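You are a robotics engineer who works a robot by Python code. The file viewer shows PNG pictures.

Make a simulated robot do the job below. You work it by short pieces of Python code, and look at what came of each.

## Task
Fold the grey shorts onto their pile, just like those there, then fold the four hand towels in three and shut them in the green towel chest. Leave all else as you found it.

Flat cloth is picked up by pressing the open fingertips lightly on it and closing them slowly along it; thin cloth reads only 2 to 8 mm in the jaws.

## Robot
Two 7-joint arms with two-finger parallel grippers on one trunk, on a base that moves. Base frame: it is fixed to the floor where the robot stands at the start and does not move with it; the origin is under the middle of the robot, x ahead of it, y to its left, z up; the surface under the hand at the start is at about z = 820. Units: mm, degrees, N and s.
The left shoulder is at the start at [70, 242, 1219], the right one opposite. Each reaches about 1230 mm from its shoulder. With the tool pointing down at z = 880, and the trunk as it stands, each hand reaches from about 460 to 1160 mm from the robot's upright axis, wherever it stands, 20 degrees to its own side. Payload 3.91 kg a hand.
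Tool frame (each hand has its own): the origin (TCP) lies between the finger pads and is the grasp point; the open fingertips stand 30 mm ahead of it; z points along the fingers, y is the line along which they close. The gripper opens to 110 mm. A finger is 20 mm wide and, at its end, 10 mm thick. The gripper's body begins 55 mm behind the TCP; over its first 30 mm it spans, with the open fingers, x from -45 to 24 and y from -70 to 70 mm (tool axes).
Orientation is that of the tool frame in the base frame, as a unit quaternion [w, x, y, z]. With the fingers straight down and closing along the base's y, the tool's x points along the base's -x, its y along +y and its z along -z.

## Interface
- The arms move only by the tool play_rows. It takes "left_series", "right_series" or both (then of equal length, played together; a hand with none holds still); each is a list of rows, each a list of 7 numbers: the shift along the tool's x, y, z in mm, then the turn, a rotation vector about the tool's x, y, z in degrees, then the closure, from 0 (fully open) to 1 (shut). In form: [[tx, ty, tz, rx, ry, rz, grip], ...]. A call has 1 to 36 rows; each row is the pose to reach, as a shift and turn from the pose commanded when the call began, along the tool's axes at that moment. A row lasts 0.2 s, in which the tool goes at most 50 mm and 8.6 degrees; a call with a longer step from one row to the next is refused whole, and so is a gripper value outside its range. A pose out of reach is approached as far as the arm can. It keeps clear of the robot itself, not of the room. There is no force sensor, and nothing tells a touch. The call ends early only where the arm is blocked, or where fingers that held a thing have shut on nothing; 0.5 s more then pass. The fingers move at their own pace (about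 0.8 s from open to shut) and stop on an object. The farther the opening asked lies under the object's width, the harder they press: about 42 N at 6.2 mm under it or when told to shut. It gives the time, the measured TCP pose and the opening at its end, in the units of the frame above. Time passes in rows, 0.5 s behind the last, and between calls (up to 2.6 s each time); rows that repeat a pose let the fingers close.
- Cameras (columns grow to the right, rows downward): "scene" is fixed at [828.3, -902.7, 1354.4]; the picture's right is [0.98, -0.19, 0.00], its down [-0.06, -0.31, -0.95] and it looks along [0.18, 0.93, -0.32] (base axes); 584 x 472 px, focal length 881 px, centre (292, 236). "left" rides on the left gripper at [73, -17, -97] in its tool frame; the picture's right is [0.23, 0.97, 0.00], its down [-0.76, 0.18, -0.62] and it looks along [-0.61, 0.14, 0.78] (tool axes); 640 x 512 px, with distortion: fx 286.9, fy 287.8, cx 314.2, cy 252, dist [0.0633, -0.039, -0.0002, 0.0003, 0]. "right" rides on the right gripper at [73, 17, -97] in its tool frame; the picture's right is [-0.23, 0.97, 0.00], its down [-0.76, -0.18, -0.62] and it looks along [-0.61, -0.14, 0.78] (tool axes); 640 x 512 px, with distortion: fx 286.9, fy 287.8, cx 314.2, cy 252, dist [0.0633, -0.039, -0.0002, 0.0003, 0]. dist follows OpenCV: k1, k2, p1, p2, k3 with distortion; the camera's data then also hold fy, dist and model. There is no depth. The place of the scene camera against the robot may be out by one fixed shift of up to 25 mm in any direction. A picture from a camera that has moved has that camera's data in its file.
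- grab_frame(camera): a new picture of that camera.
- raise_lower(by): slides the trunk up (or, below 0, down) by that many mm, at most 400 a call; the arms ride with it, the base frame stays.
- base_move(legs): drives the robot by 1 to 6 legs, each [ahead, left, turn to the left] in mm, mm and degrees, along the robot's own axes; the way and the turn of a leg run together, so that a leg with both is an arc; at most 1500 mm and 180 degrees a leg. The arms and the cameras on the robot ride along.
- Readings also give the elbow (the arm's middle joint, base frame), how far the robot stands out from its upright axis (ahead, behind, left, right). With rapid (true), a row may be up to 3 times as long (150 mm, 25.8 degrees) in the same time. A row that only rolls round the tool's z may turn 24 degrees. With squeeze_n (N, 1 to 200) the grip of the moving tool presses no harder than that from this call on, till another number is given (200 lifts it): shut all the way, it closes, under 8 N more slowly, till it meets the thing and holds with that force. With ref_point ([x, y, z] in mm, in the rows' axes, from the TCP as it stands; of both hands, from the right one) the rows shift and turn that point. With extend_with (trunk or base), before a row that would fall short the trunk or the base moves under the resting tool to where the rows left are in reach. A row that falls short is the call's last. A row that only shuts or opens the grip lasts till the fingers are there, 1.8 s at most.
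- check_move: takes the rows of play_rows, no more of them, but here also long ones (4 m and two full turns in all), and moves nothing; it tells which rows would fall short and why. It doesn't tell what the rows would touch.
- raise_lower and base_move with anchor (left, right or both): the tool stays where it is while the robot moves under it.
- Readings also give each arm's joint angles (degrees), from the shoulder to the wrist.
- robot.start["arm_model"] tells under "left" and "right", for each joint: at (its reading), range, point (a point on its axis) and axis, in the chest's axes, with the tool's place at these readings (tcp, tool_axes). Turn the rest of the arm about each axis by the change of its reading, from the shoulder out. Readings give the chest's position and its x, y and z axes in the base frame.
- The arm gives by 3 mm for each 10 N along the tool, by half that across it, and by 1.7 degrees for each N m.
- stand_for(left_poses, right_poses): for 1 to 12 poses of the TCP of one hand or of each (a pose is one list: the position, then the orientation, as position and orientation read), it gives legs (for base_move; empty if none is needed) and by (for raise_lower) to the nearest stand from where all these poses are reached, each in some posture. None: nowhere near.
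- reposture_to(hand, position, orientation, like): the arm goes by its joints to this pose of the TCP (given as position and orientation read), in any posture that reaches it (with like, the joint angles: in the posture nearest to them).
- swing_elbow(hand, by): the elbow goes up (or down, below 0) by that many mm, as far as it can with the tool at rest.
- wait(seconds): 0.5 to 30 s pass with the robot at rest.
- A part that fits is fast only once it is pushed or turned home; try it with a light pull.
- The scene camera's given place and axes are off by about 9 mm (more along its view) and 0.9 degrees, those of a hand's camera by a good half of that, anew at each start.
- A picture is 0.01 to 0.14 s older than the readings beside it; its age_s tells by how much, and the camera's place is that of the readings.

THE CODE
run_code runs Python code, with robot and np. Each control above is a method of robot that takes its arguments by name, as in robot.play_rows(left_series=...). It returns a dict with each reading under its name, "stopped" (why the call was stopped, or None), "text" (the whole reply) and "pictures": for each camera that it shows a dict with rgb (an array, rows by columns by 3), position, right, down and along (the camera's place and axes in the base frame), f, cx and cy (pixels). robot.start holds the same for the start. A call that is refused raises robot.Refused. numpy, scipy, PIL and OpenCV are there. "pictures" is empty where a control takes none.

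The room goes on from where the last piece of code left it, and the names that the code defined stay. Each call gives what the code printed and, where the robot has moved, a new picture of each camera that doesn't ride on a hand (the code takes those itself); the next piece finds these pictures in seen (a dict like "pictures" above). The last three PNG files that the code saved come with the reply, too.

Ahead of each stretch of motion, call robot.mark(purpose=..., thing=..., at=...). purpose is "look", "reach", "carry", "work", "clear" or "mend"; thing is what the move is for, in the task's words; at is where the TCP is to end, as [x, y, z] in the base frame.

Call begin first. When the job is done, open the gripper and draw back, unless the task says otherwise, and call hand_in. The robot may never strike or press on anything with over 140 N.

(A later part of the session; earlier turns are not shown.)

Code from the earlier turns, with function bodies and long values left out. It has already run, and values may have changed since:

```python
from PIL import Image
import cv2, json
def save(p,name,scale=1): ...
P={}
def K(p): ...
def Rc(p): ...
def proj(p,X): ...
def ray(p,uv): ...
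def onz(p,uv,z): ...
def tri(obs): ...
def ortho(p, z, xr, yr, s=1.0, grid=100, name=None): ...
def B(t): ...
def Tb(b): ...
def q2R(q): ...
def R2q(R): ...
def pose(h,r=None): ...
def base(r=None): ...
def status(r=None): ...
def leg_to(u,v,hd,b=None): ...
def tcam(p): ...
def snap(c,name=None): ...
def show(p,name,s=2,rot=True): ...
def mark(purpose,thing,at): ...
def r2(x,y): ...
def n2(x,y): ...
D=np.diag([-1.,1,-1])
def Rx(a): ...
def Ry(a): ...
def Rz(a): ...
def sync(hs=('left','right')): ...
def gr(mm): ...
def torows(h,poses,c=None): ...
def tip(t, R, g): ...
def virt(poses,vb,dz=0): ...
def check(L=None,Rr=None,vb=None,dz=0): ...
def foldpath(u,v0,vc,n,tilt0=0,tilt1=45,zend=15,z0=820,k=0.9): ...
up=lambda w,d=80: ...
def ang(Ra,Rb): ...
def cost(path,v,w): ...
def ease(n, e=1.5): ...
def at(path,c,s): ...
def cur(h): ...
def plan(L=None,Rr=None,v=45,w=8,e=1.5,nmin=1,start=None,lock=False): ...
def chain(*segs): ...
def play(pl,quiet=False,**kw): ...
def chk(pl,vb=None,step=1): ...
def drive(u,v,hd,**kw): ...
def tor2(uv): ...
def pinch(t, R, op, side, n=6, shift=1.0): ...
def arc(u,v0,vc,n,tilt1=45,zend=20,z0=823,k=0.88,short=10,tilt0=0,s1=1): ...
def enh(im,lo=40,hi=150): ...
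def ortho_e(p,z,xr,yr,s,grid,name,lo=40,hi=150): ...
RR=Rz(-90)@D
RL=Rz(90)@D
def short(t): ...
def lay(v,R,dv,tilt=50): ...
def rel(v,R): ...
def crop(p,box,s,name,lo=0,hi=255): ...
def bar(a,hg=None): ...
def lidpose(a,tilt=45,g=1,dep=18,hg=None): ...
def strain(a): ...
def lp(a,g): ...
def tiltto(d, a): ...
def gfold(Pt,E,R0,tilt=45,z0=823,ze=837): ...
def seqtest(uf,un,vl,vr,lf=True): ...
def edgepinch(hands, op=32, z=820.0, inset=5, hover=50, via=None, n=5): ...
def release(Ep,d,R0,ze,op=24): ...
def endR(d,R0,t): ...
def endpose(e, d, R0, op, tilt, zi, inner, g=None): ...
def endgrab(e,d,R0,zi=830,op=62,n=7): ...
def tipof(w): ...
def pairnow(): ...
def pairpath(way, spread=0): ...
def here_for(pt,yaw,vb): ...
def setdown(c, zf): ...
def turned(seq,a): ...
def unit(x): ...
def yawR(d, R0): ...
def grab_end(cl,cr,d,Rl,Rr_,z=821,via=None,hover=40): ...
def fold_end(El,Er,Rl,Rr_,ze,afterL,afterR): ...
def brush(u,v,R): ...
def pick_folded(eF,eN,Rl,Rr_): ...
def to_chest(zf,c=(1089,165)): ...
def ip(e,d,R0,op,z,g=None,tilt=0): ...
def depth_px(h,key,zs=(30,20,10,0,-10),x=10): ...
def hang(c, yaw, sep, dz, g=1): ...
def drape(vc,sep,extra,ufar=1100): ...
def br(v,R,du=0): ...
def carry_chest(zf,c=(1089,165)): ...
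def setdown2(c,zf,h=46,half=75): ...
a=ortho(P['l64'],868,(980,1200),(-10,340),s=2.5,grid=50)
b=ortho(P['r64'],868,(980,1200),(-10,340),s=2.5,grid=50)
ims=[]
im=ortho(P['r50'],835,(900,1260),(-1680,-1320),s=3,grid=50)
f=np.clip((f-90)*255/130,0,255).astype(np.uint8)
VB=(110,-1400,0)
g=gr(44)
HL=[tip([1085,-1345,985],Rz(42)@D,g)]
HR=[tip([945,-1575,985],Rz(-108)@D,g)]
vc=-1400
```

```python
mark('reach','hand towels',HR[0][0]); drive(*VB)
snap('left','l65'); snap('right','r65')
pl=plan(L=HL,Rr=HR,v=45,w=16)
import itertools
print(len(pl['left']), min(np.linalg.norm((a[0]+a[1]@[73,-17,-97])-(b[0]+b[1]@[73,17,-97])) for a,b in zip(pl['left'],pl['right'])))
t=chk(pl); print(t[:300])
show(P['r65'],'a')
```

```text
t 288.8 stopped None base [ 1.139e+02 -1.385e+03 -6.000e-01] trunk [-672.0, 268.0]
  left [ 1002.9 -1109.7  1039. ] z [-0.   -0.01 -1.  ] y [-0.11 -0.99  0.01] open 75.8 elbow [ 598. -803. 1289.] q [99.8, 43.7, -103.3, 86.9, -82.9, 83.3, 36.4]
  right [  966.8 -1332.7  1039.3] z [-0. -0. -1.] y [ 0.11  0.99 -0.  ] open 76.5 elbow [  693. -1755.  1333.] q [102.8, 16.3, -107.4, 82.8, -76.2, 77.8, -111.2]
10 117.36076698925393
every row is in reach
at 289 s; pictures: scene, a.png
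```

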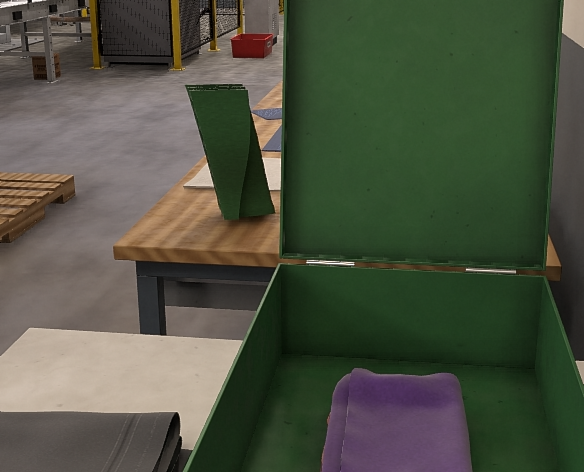

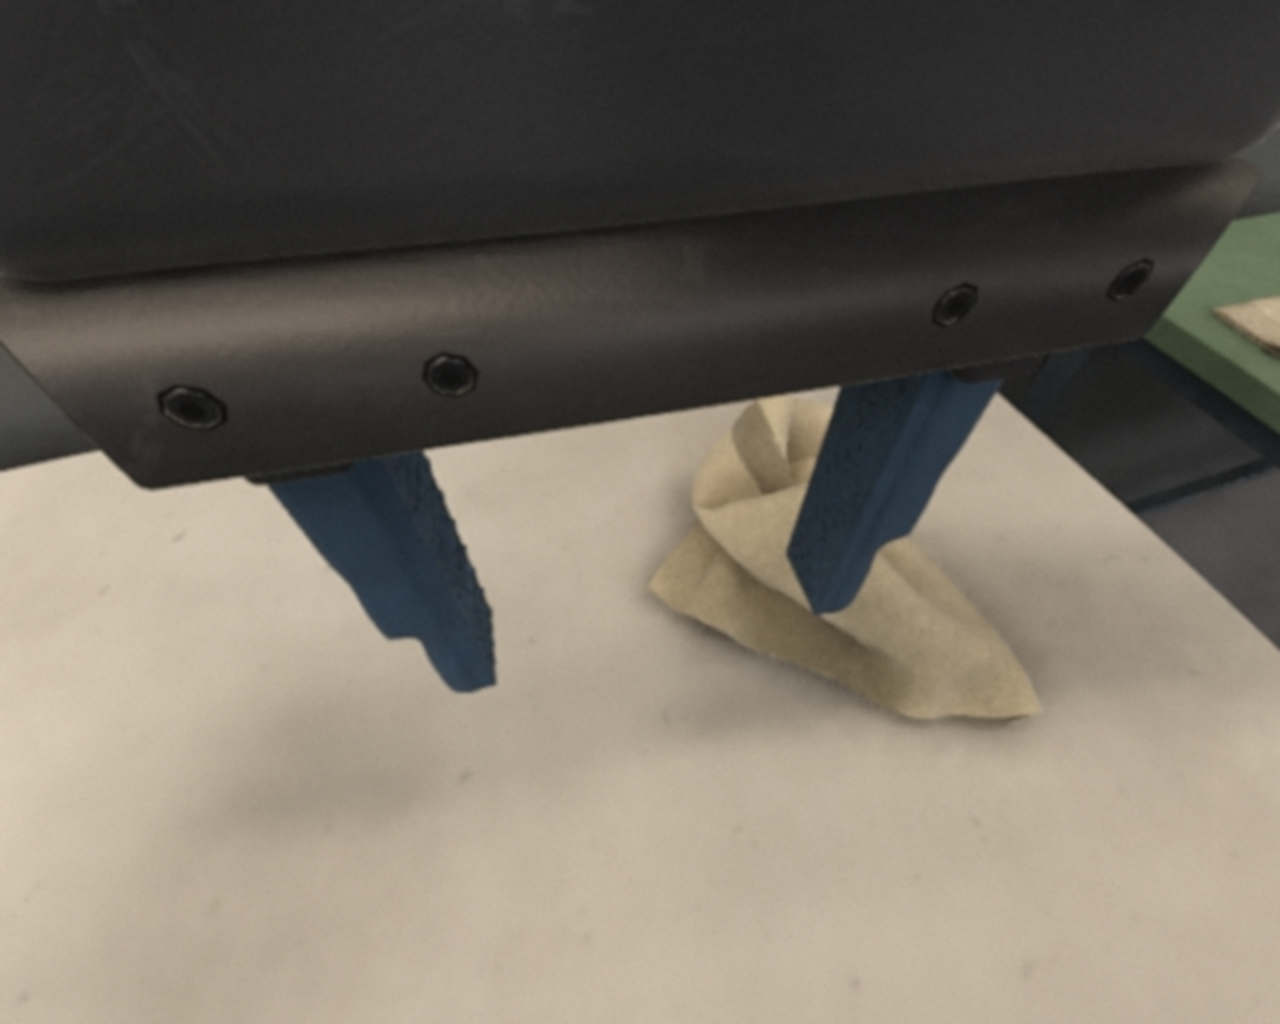

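```python
HL=[tip([1085,-1350,945],Rz(42)@D,g)]; HR=[tip([935,-1560,945],Rz(-108)@D,g)]
pl=plan(L=HL,Rr=HR,v=45,w=8.3,e=1)
print(len(pl['left']), min(np.linalg.norm((a[0]+a[1]@[73,-17,-97])-(b[0]+b[1]@[73,17,-97])) for a,b in zip(pl['left'],pl['right'])))
t=chk(pl); assert t.startswith('every'),t
mark('reach','hand towels',HL[0][0]); play(pl)
snap('left','l66'); snap('right','r66'); show(P['l66'],'a'); show(P['r66'],'b')
ims=[ortho(P[k],830,(900,1230),(-1610,-1320),s=2.6,grid=50) for k in ('l66','r66')]
Image.fromarray(np.hstack(ims)).save('c.png')
```

```text
17 108.14946307034305
t 293.1 stopped None base [ 1.1400e+02 -1.3847e+03 -6.0000e-01] trunk [-672.0, 268.0]
  left [ 1084.6 -1351.9   975.6] z [ 0.    0.01 -1.  ] y [-0.67  0.74  0.  ] open 44.8 elbow [  708. -1011.  1237.] q [91.6, 18.9, -99.1, 66.1, -86.0, 82.5, -90.4]
  right [  934.2 -1562.8   974.4] z [ 0.    0.01 -1.  ] y [ 0.95 -0.31 -0.  ] open 45.4 elbow [  617. -1923.  1346.] q [107.2, 35.5, -120.1, 96.6, -78.1, 68.4, -17.5]
at 293 s; pictures: scene, a.png, b.png, c.png
```

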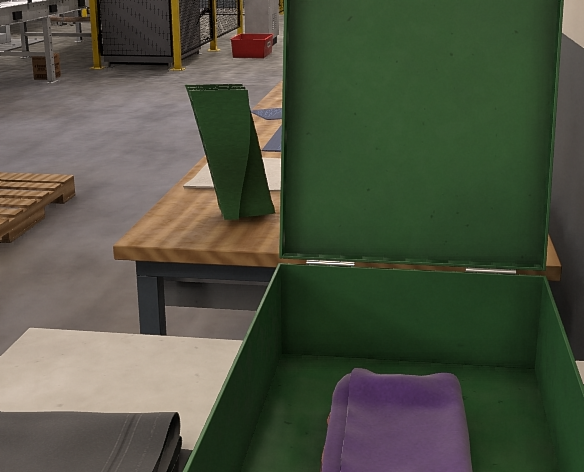

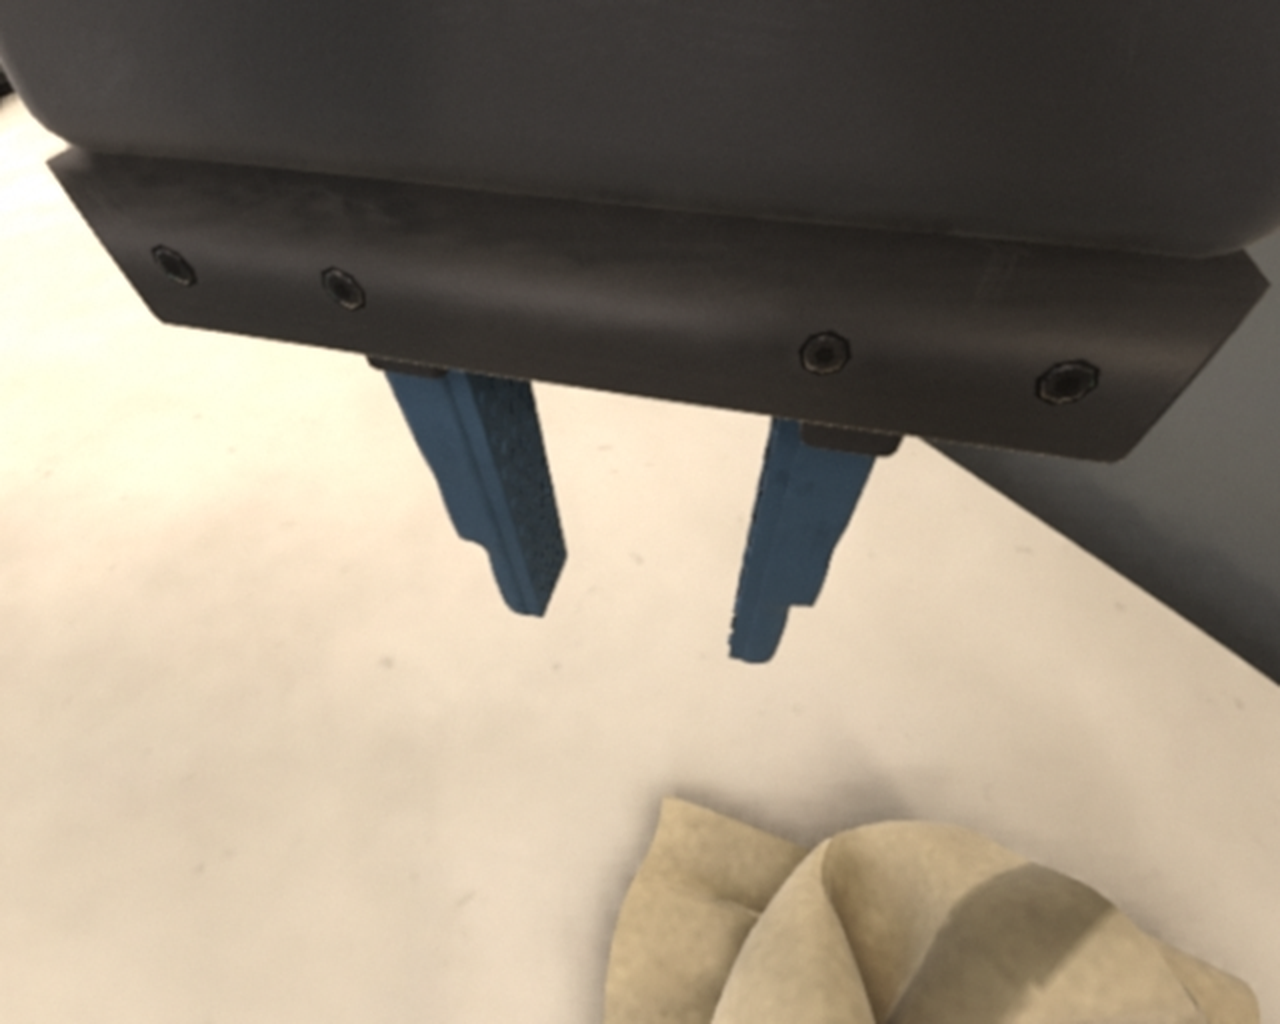

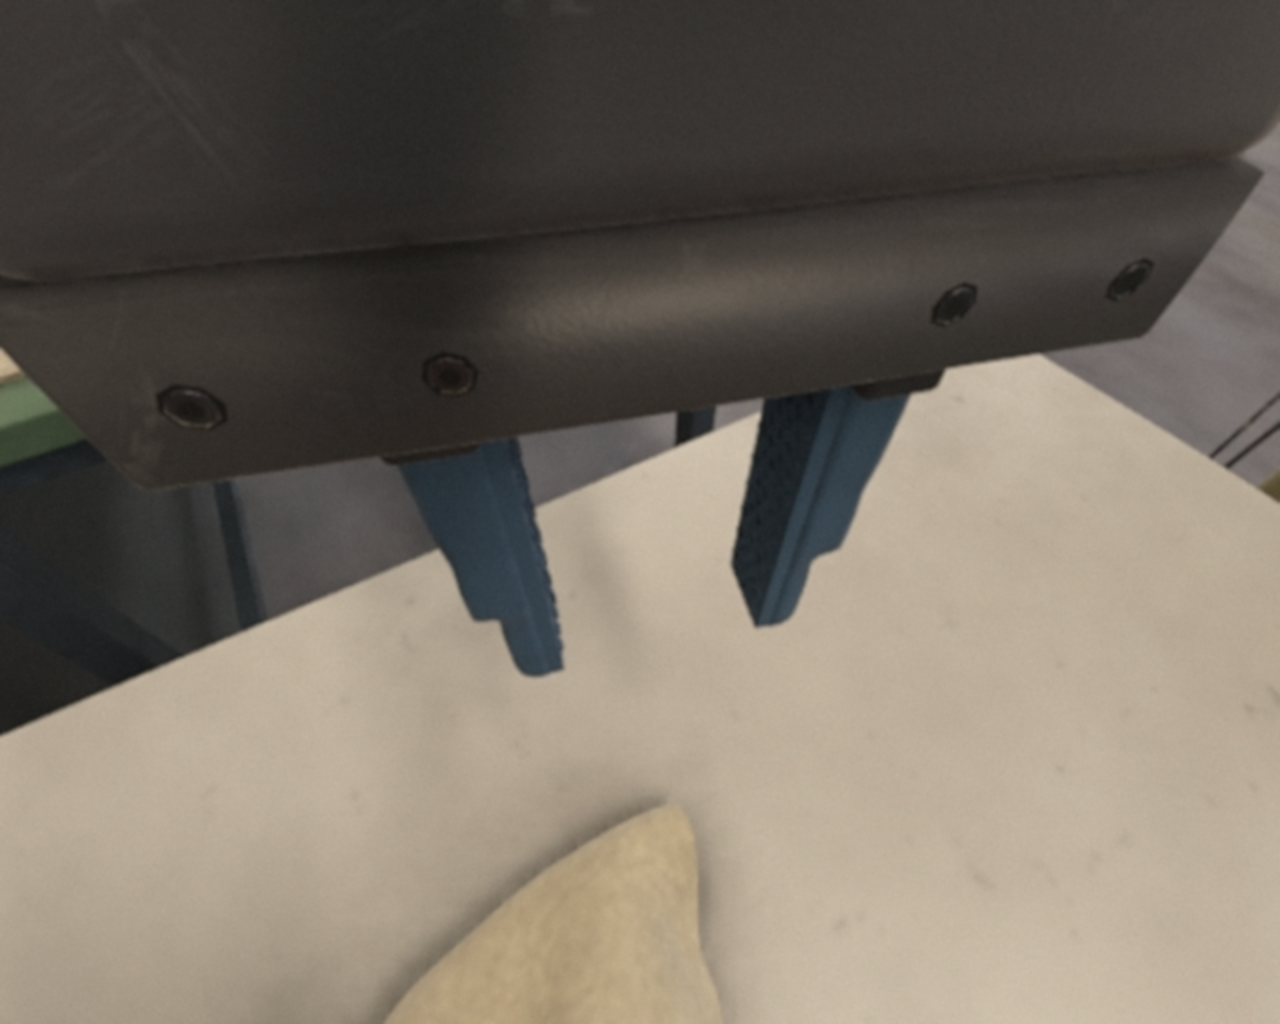

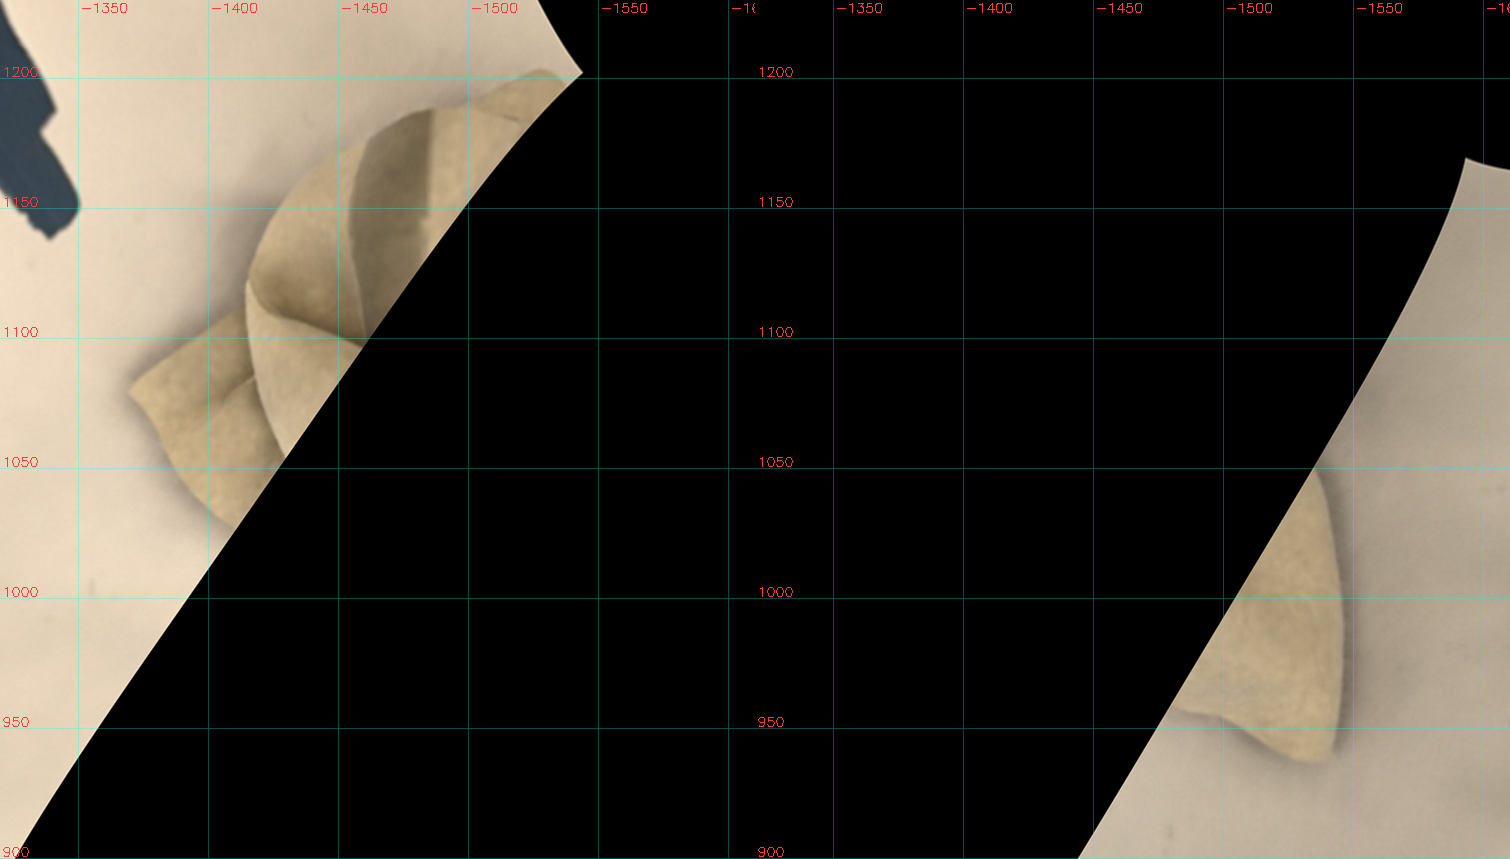

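```python
def zoom(k,pt,h=40,s=7,lo=None,hi=None):
    p=P[k]; uv=proj(p,np.array([pt],float))[0]; x,y=int(uv[0]),int(uv[1])
    im=np.pad(p['rgb'],((h,h),(h,h),(0,0)))[y:y+2*h,x:x+2*h]
    if im.shape[:2]!=(2*h,2*h): return np.zeros((2*h*s,2*h*s,3),np.uint8)
    im=cv2.resize(im[::-1,::-1],None,fx=s,fy=s,interpolation=cv2.INTER_LANCZOS4).astype(float)
    l,hh=np.percentile(im,1),np.percentile(im,99.5)
    im=np.ascontiguousarray(np.clip((im-l)*255/(hh-l),0,255).astype(np.uint8)); cv2.putText(im,k,(5,25),0,.8,(255,0,0),2); return im
ims=[zoom(k,[955,-1520,830]) for k in ['r65','r66','r47','r48','l30','r49']]
Image.fromarray(np.vstack([np.hstack(ims[:3]),np.hstack(ims[3:])])).save('a.png')
print('A',tri([(P['l66'],r2(665,798)),(P['r65'],r2(650,586)),(P['r50'],r2(428,853))]))
print('B',tri([(P['r66'],r2(677,804)),(P['r65'],r2(1040,711)),(P['r48'],r2(238,828))]))
print('ridge top',tri([(P['l66'],r2(828,838)),(P['r65'],r2(694,503))]))
```

```text
A (array([ 1081.8, -1370.7,   829. ]), [array([-2.9, -0.4]), array([2.2, 1.9]), array([-2.9,  0.9])])
B (array([  936.5, -1540.8,   830.2]), [array([-0.5,  2.4]), array([1.6, 0. ]), array([0.6, 0.4])])
ridge top (array([ 1113.7, -1414.8,   853.5]), [array([-0. , -0.7]), array([0.3, 0.1])])
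at 293 s; pictures: a.png
```

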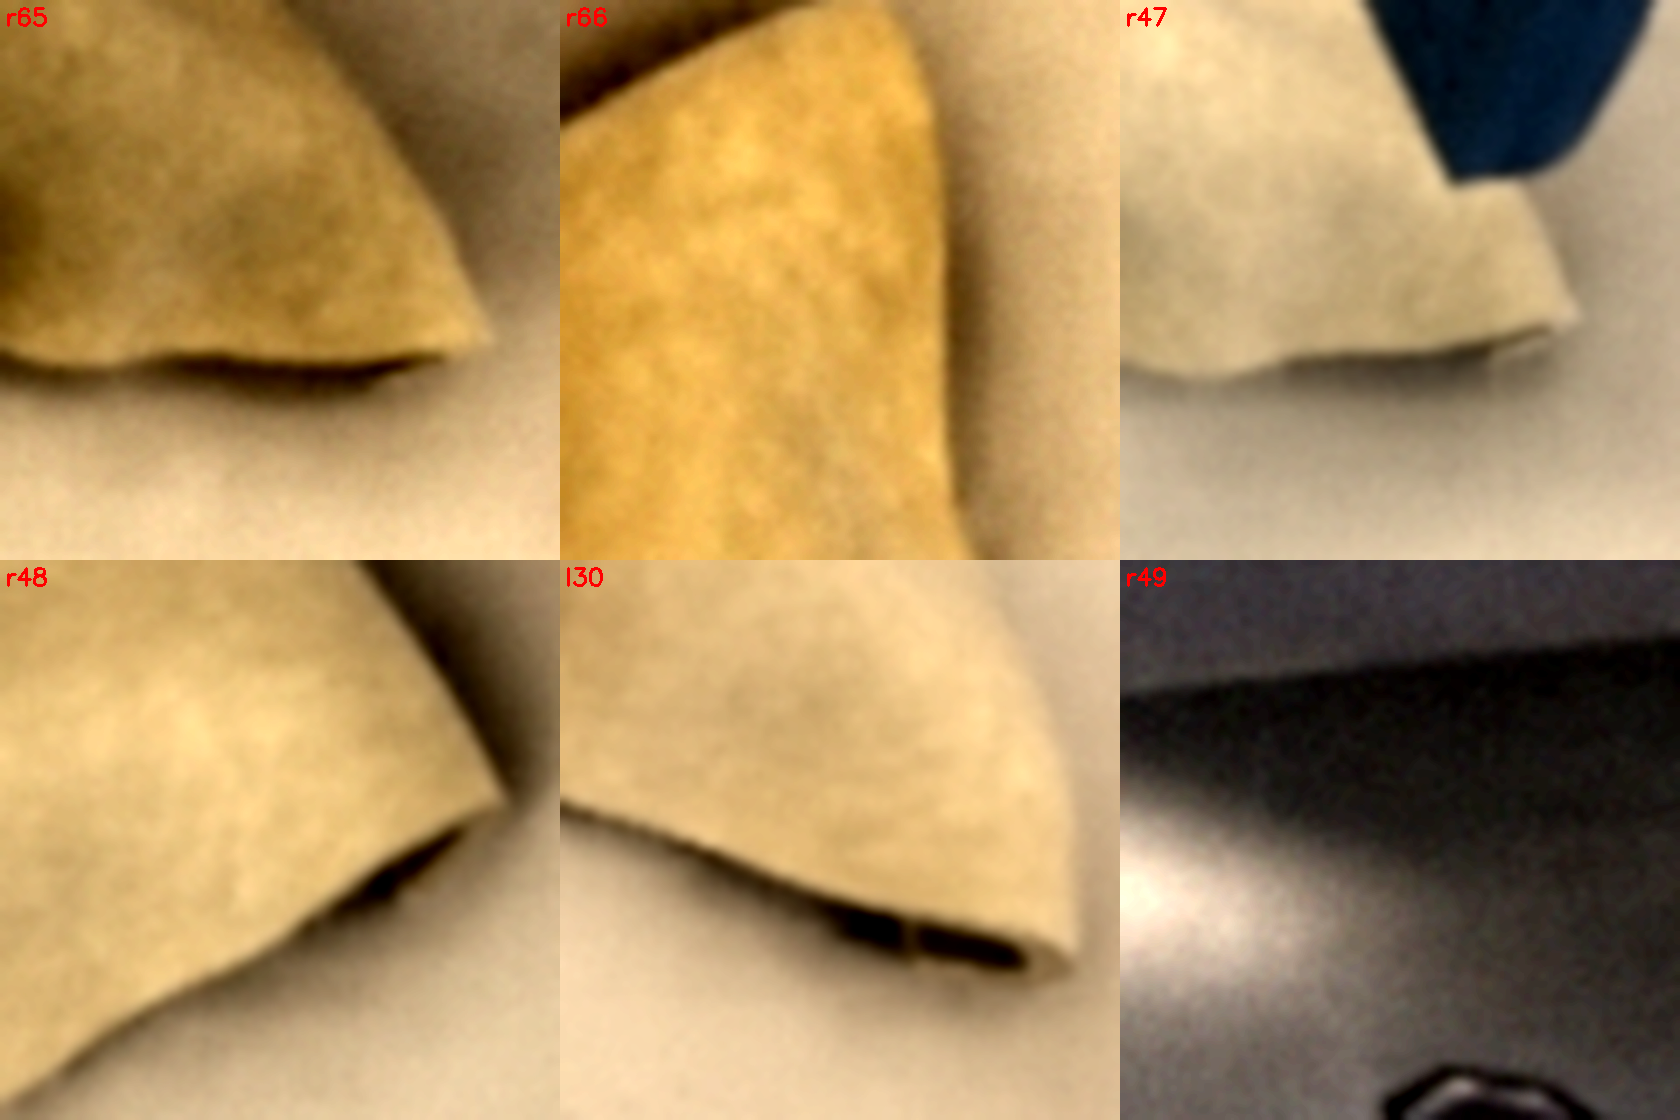

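```python
A=np.array([1081,-1370.]); s=unit(np.array([-0.85,-0.53])); d=np.array([-s[1],s[0]]); print(d)
R=yawR(d,Rz(42)@D); e=A+19*s
def at_(op,z,ins=4): return tip([*(e+d*(ins+op/2)),z],R,gr(op))
pl=chain(dict(L=[at_(24,868)],v=35),dict(L=[at_(24,836)],v=16,e=0),dict(L=[at_(44,833)],nmin=3,e=0),dict(L=[at_(44,821)],v=6.1,e=0))
m=e+d*26; side=np.sign(R[:2,1]@d)
pl['left']+=pinch([*m,821],R,44,side,n=6)
t=chk(pl); assert t.startswith('every'),t
mark('reach','hand towels',pl['left'][-1][0]); r=play(pl)
snap('left','l67'); show(P['l67'],'a')
```

```text
[ 0.52910129 -0.84855867]
t 296.9 stopped None base [ 1.1400e+02 -1.3847e+03 -6.0000e-01] trunk [-672.0, 268.0]
  left [ 1088.8 -1418.    854.2] z [ 0.  0. -1.] y [-0.53  0.85  0.  ] open 6.2 elbow [  717. -1087.  1165.] q [84.0, 10.7, -100.4, 56.5, -89.1, 76.8, -100.8]
  right [  933.9 -1562.3   974.7] z [ 0.    0.01 -1.  ] y [ 0.95 -0.31 -0.  ] open 45.4 elbow [  618. -1922.  1345.] q [107.1, 35.4, -120.1, 96.4, -78.1, 68.4, -17.6]
at 297 s; pictures: scene, a.png
```

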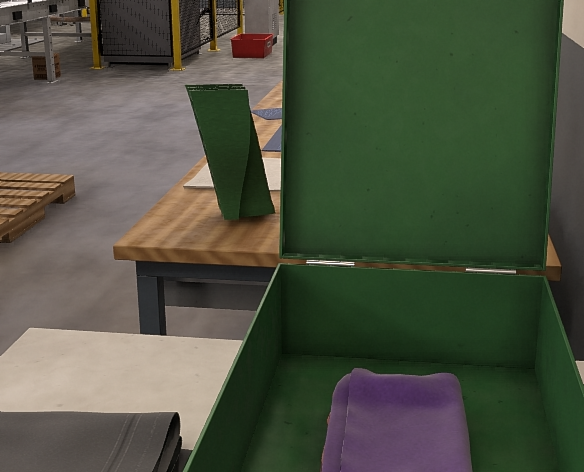

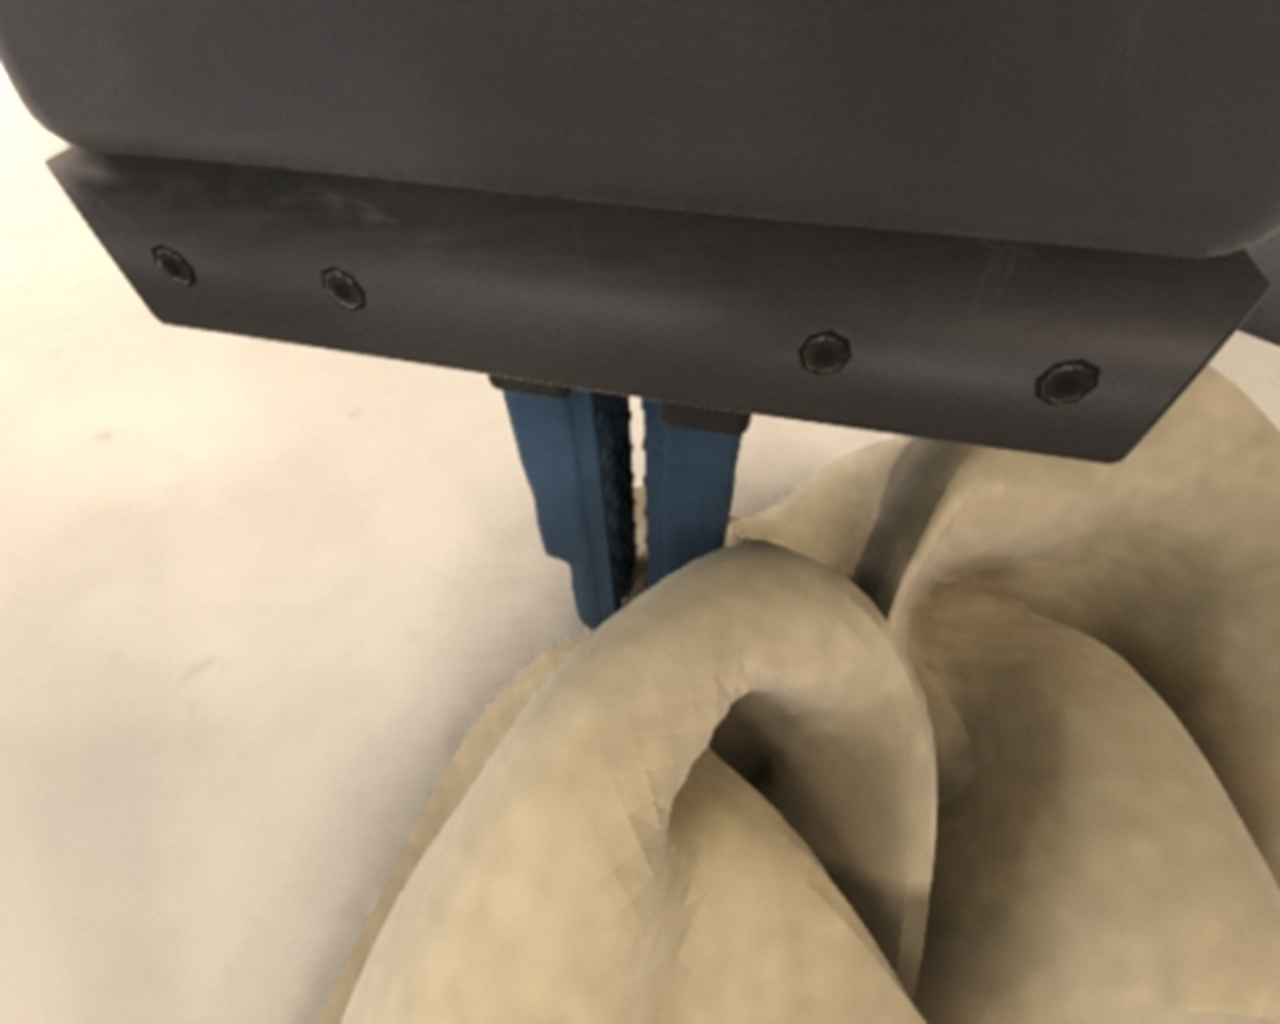

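```python
L=[tip([1075,-1390,845],R,1),tip([1055,-1330,862],Rz(52)@D,1),tip([1035,-1265,868],Rz(68)@D,1)]
Rr=[tip([930,-1530,940],Rz(-108)@D,gr(44))]
pl=plan(L=L,Rr=Rr,v=22); t=chk(pl); assert t.startswith('every'),t
mark('work','hand towels',L[-1][0]); r=play(pl)
snap('left','l68'); snap('right','r68'); show(P['l68'],'a'); show(P['r68'],'b')
ims=[ortho(P[k],828,(880,1230),(-1610,-1220),s=2,grid=50) for k in ('l68','r68')]
Image.fromarray(np.hstack(ims)).save('c.png')
```

```text
t 299.4 stopped None base [ 1.1400e+02 -1.3847e+03 -6.0000e-01] trunk [-672.0, 268.0]
  left [ 1034.8 -1265.8   898.3] z [-0.  0. -1.] y [-0.93  0.37  0.  ] open 5.8 elbow [ 676. -922. 1206.] q [88.3, 28.9, -101.5, 77.4, -89.3, 77.5, -62.7]
  right [  929.5 -1532.    969.6] z [ 0.  0. -1.] y [ 0.95 -0.31 -0.  ] open 45.4 elbow [  629. -1905.  1343.] q [106.5, 33.3, -119.5, 96.7, -78.4, 68.1, -15.1]
at 299 s; pictures: scene, a.png, b.png, c.png
```

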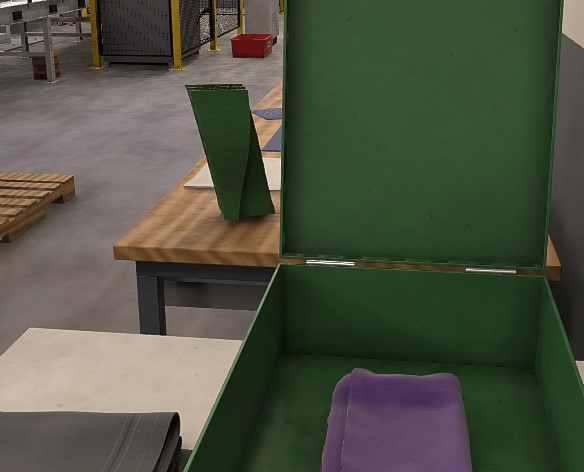

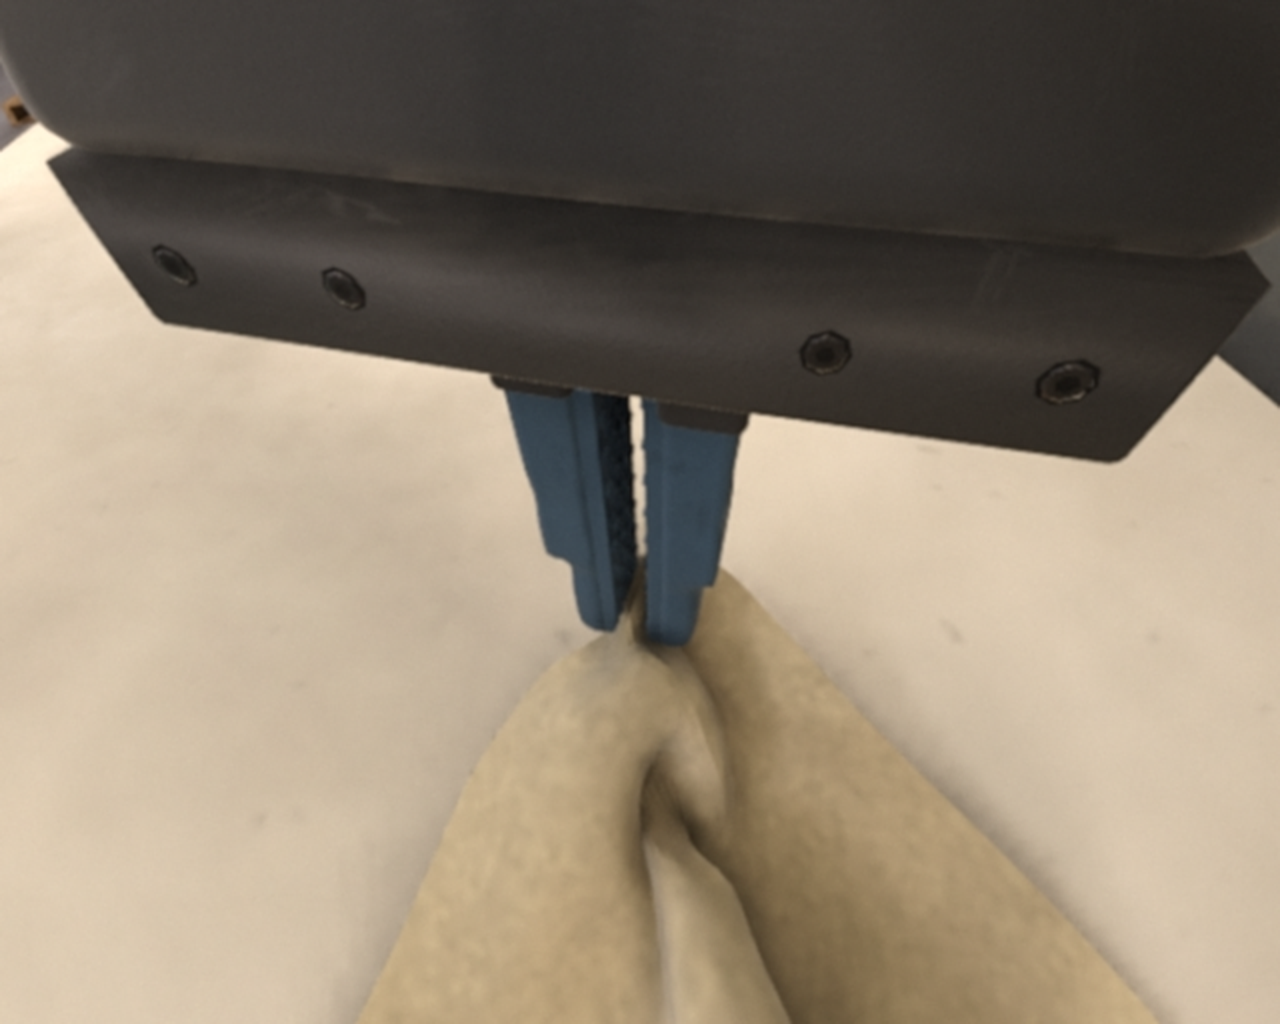

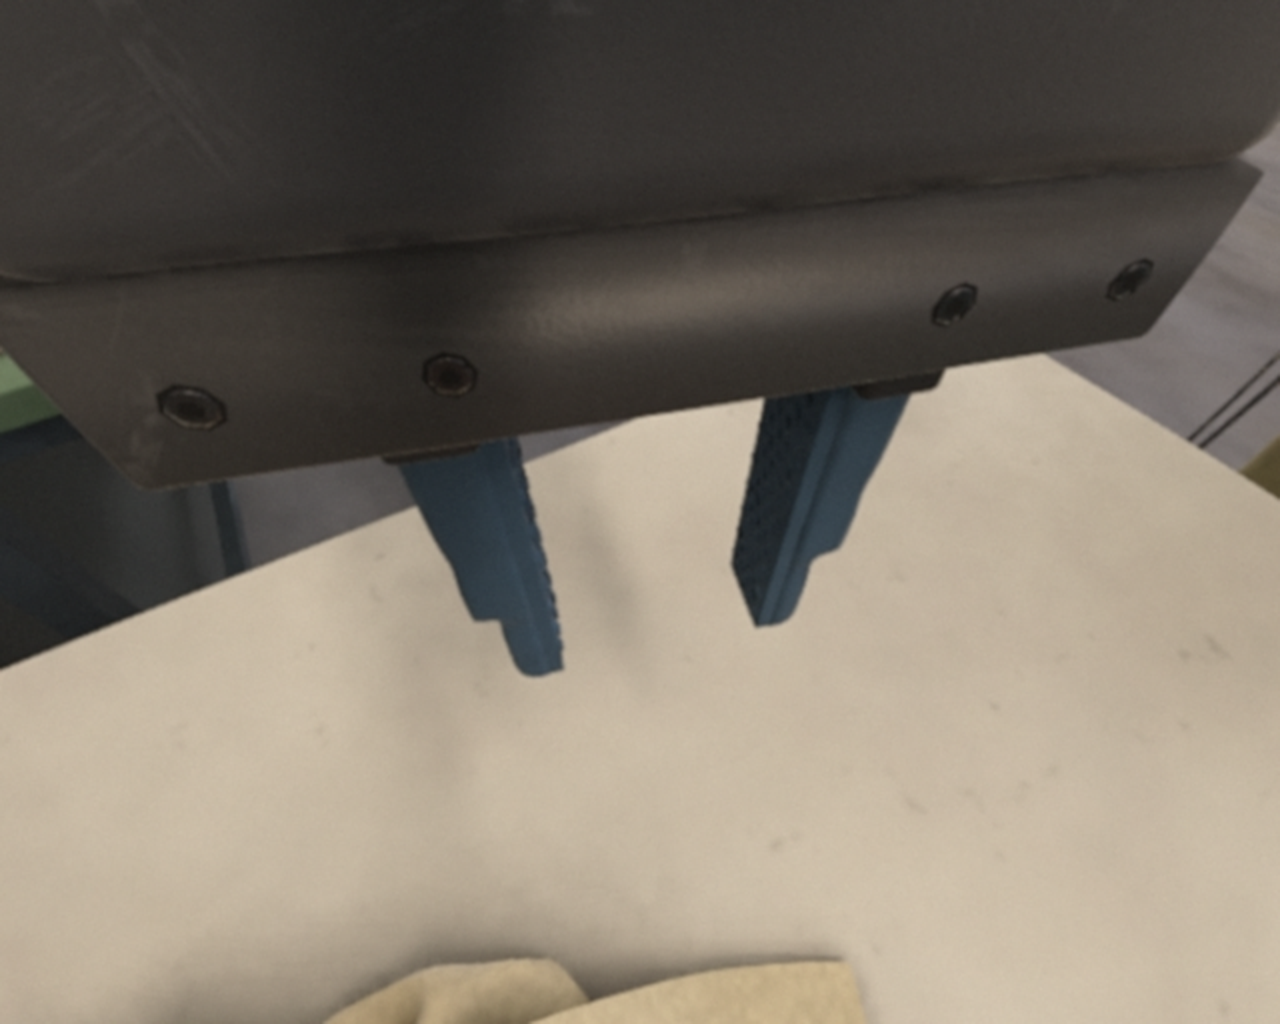

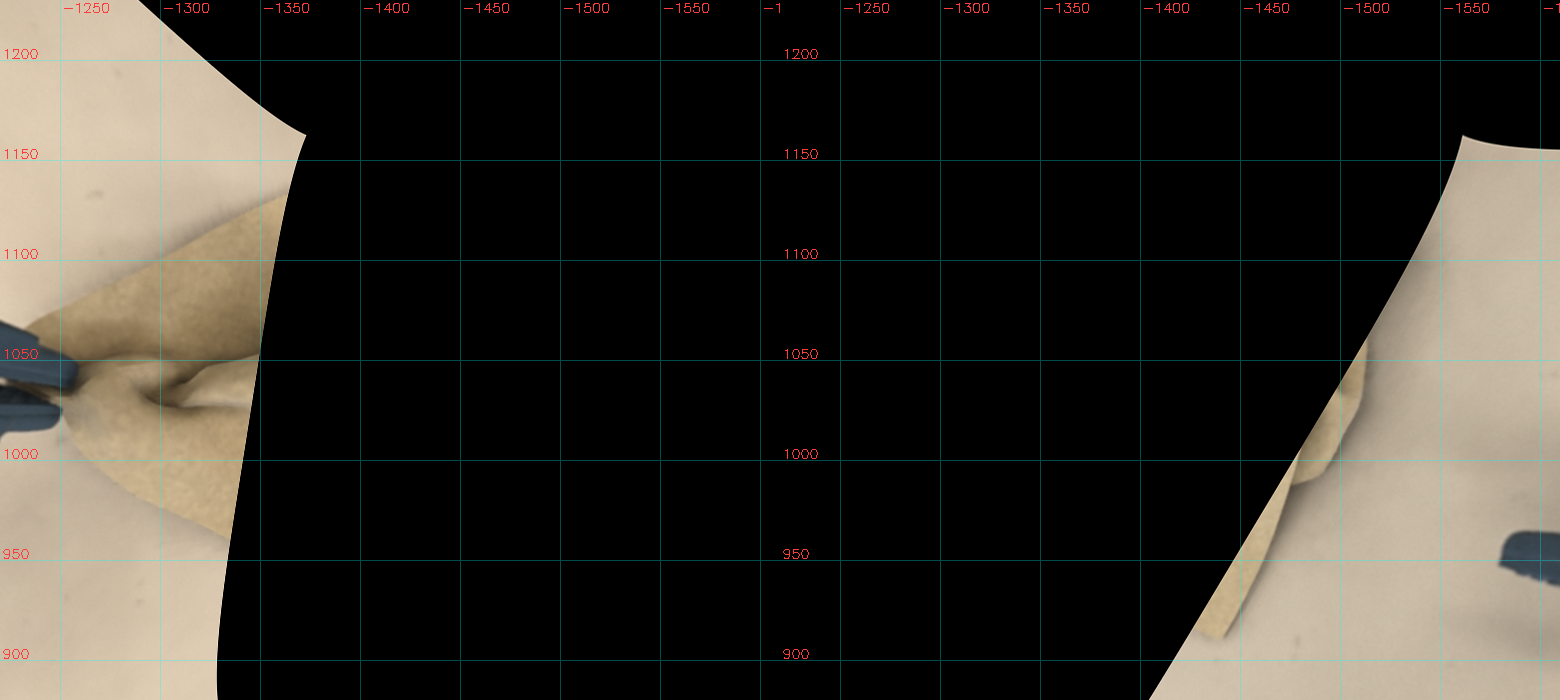

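```python
Rr=[tip([893,-1462,905],Rz(-116)@D,gr(44))]
pl=plan(Rr=Rr,v=35); t=chk(pl); assert t.startswith('every'),t
mark('reach','hand towels',Rr[-1][0]); r=play(pl)
snap('right','r69'); show(P['r69'],'b')
ims=[zoom(k,[920,-1440,830],h=60,s=5) for k in ['r68','r69']]
Image.fromarray(np.hstack(ims)).save('a.png')
ortho(P['r69'],828,(860,1130),(-1560,-1330),s=3.5,grid=50,name='c');
```

```text
t 300.7 stopped None base [ 1.1400e+02 -1.3847e+03 -6.0000e-01] trunk [-672.0, 268.0]
  left [ 1034.9 -1265.    898.7] z [-0.  0. -1.] y [-0.93  0.38  0.  ] open 5.8 elbow [ 675. -921. 1206.] q [88.3, 28.9, -101.5, 77.4, -89.3, 77.5, -62.8]
  right [  892.5 -1463.3   934.8] z [-0.  0. -1.] y [ 0.9  -0.43 -0.  ] open 45.4 elbow [  654. -1861.  1338.] q [105.1, 28.1, -120.6, 99.7, -80.2, 64.8, 0.9]
at 301 s; pictures: scene, b.png, a.png, c.png
```

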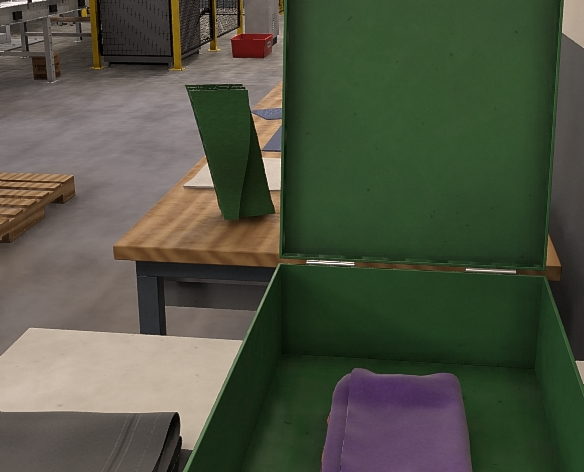

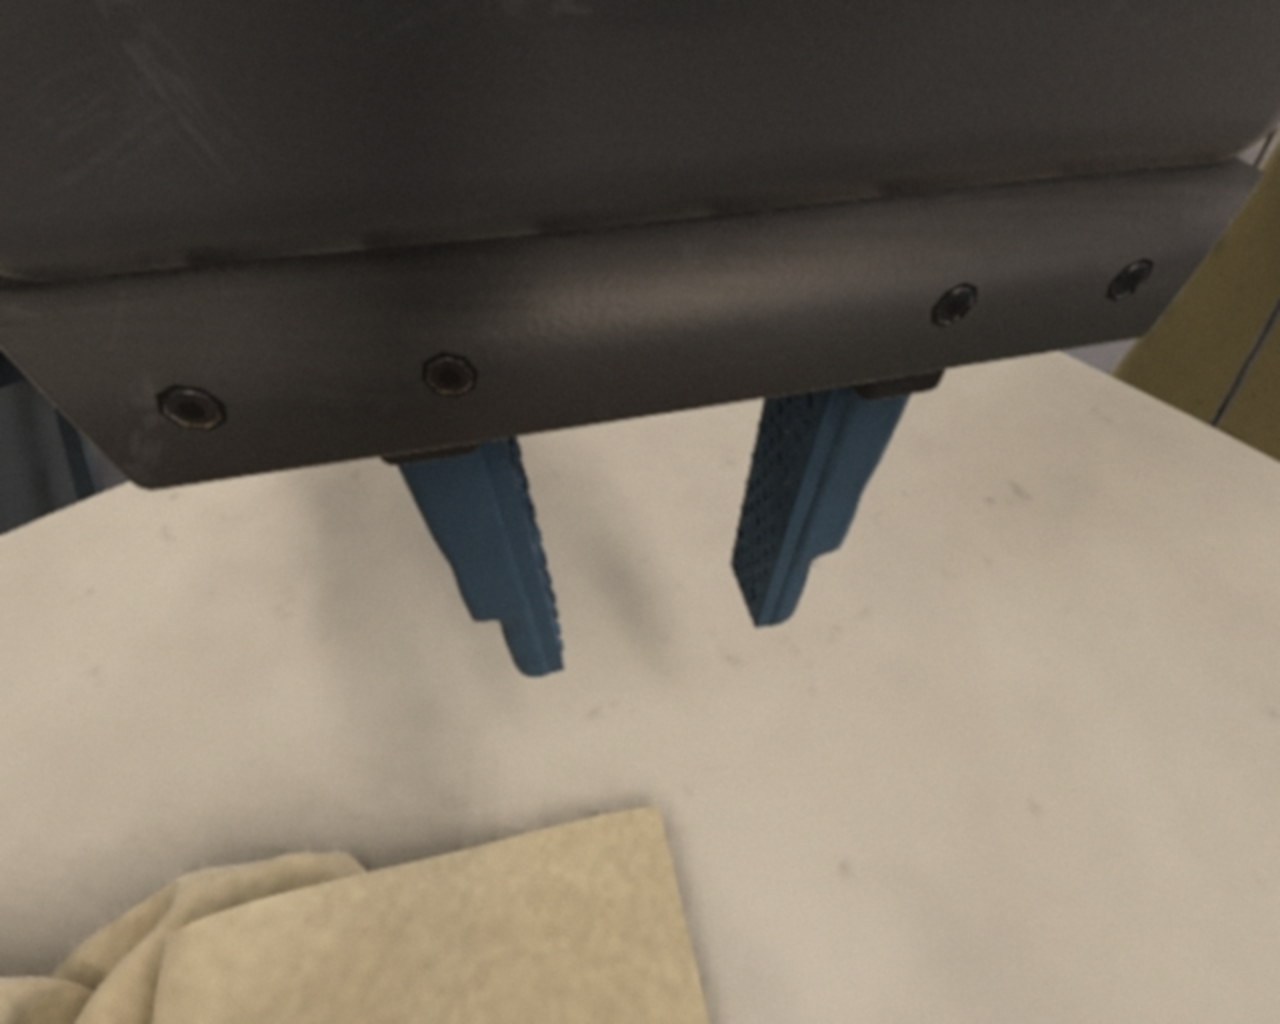

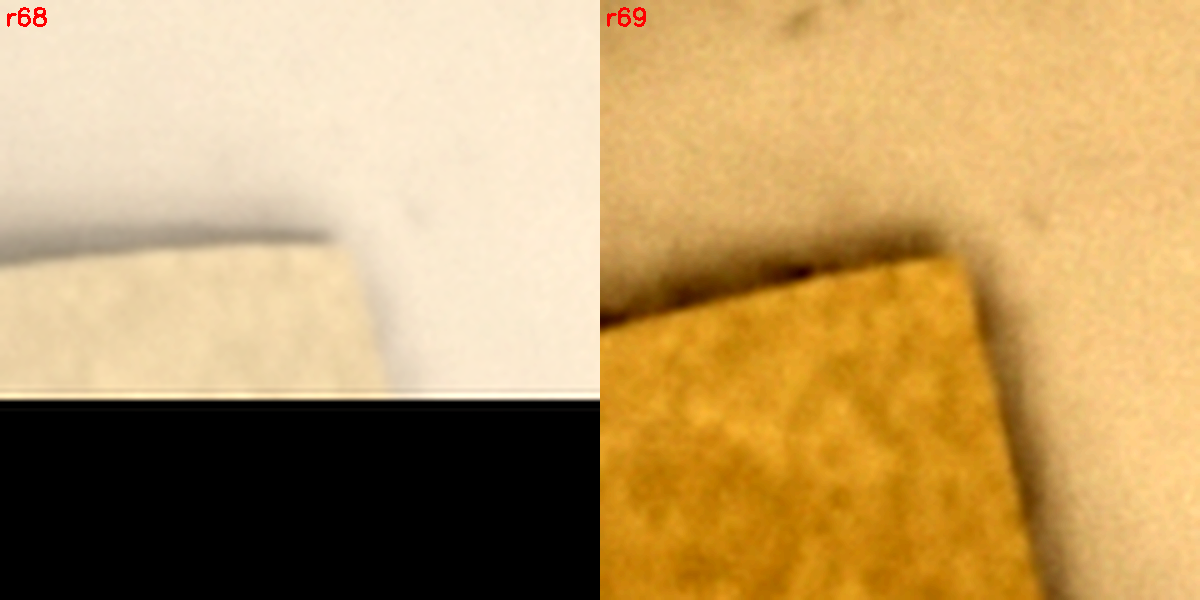

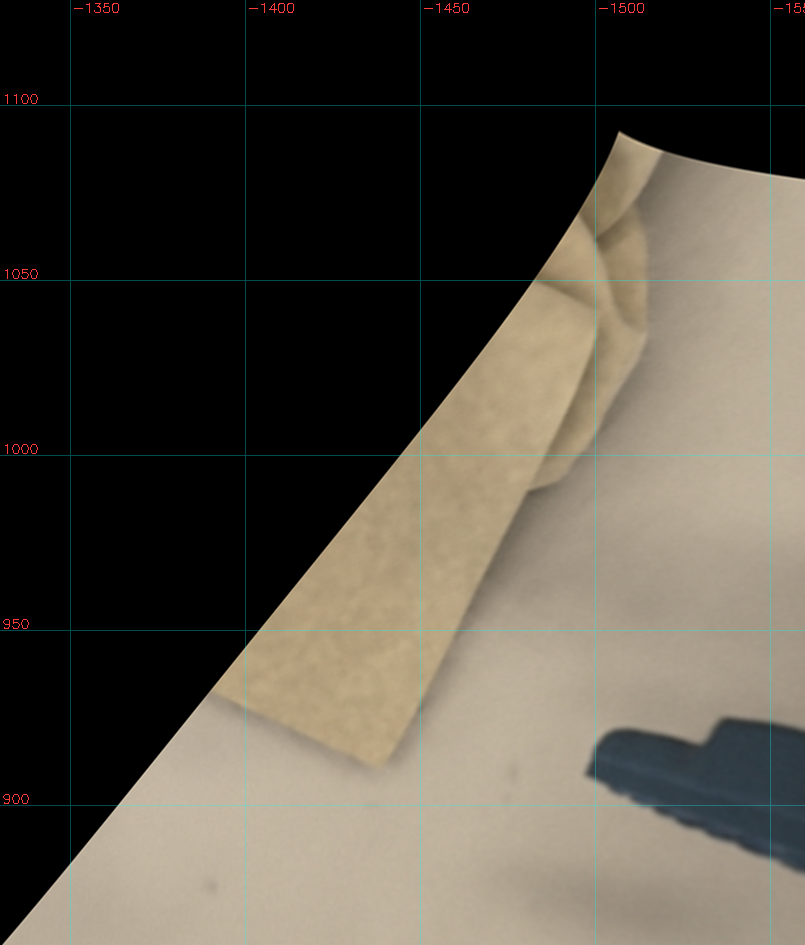

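```python
print(tri([(P['r68'],r2(849,962)),(P['r69'],r2(659,807))]))
Bc=np.array([910.5,-1439.5]); s=unit(np.array([0.42,0.91])); d=np.array([s[1],-s[0]])
RB=yawR(d,Rz(-116)@D)
pl,E=edgepinch({'right':(Bc+19*s,d,RB)},op=44,z=821,inset=4,hover=45,n=6)
n=len(pl['right']); pL=plan(L=[tip([1035,-1265,868],Rz(84)@D,1)],nmin=4)['left']; pl['left']=pL+[pL[-1]]*(n-len(pL))
print(min(np.linalg.norm((a[0]+a[1]@[73,-17,-97])-(b[0]+b[1]@[73,17,-97])) for a,b in zip(pl['left'],pl['right'])))
t=chk(pl); assert t.startswith('every'),t
mark('reach','hand towels',pl['right'][-1][0]); r=play(pl)
snap('right','r70'); show(P['r70'],'b'); print(pairnow()[:2])
```

```text
(array([  909.1, -1439.5,   822. ]), [array([ 0.3, -0.5]), array([-0.3,  0.5])])
63.666399578484665
t 304.5 stopped None base [ 1.1400e+02 -1.3847e+03 -6.0000e-01] trunk [-672.0, 268.0]
  left [ 1034.8 -1265.6   897.8] z [-0.  0. -1.] y [-0.99  0.11  0.  ] open 5.8 elbow [ 676. -923. 1208.] q [88.8, 28.8, -102.2, 77.4, -88.8, 77.0, -46.8]
  right [  959.2 -1441.1   853.7] z [ 0.  0. -1.] y [ 0.91 -0.42 -0.  ] open 5.9 elbow [  686. -1807.  1276.] q [97.7, 21.8, -120.9, 86.0, -80.4, 62.3, -5.9]
(array([  997.16013884, -1353.05319484,   844.5       ]), np.float64(66.74493390829177))
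at 305 s; pictures: scene, b.png
```

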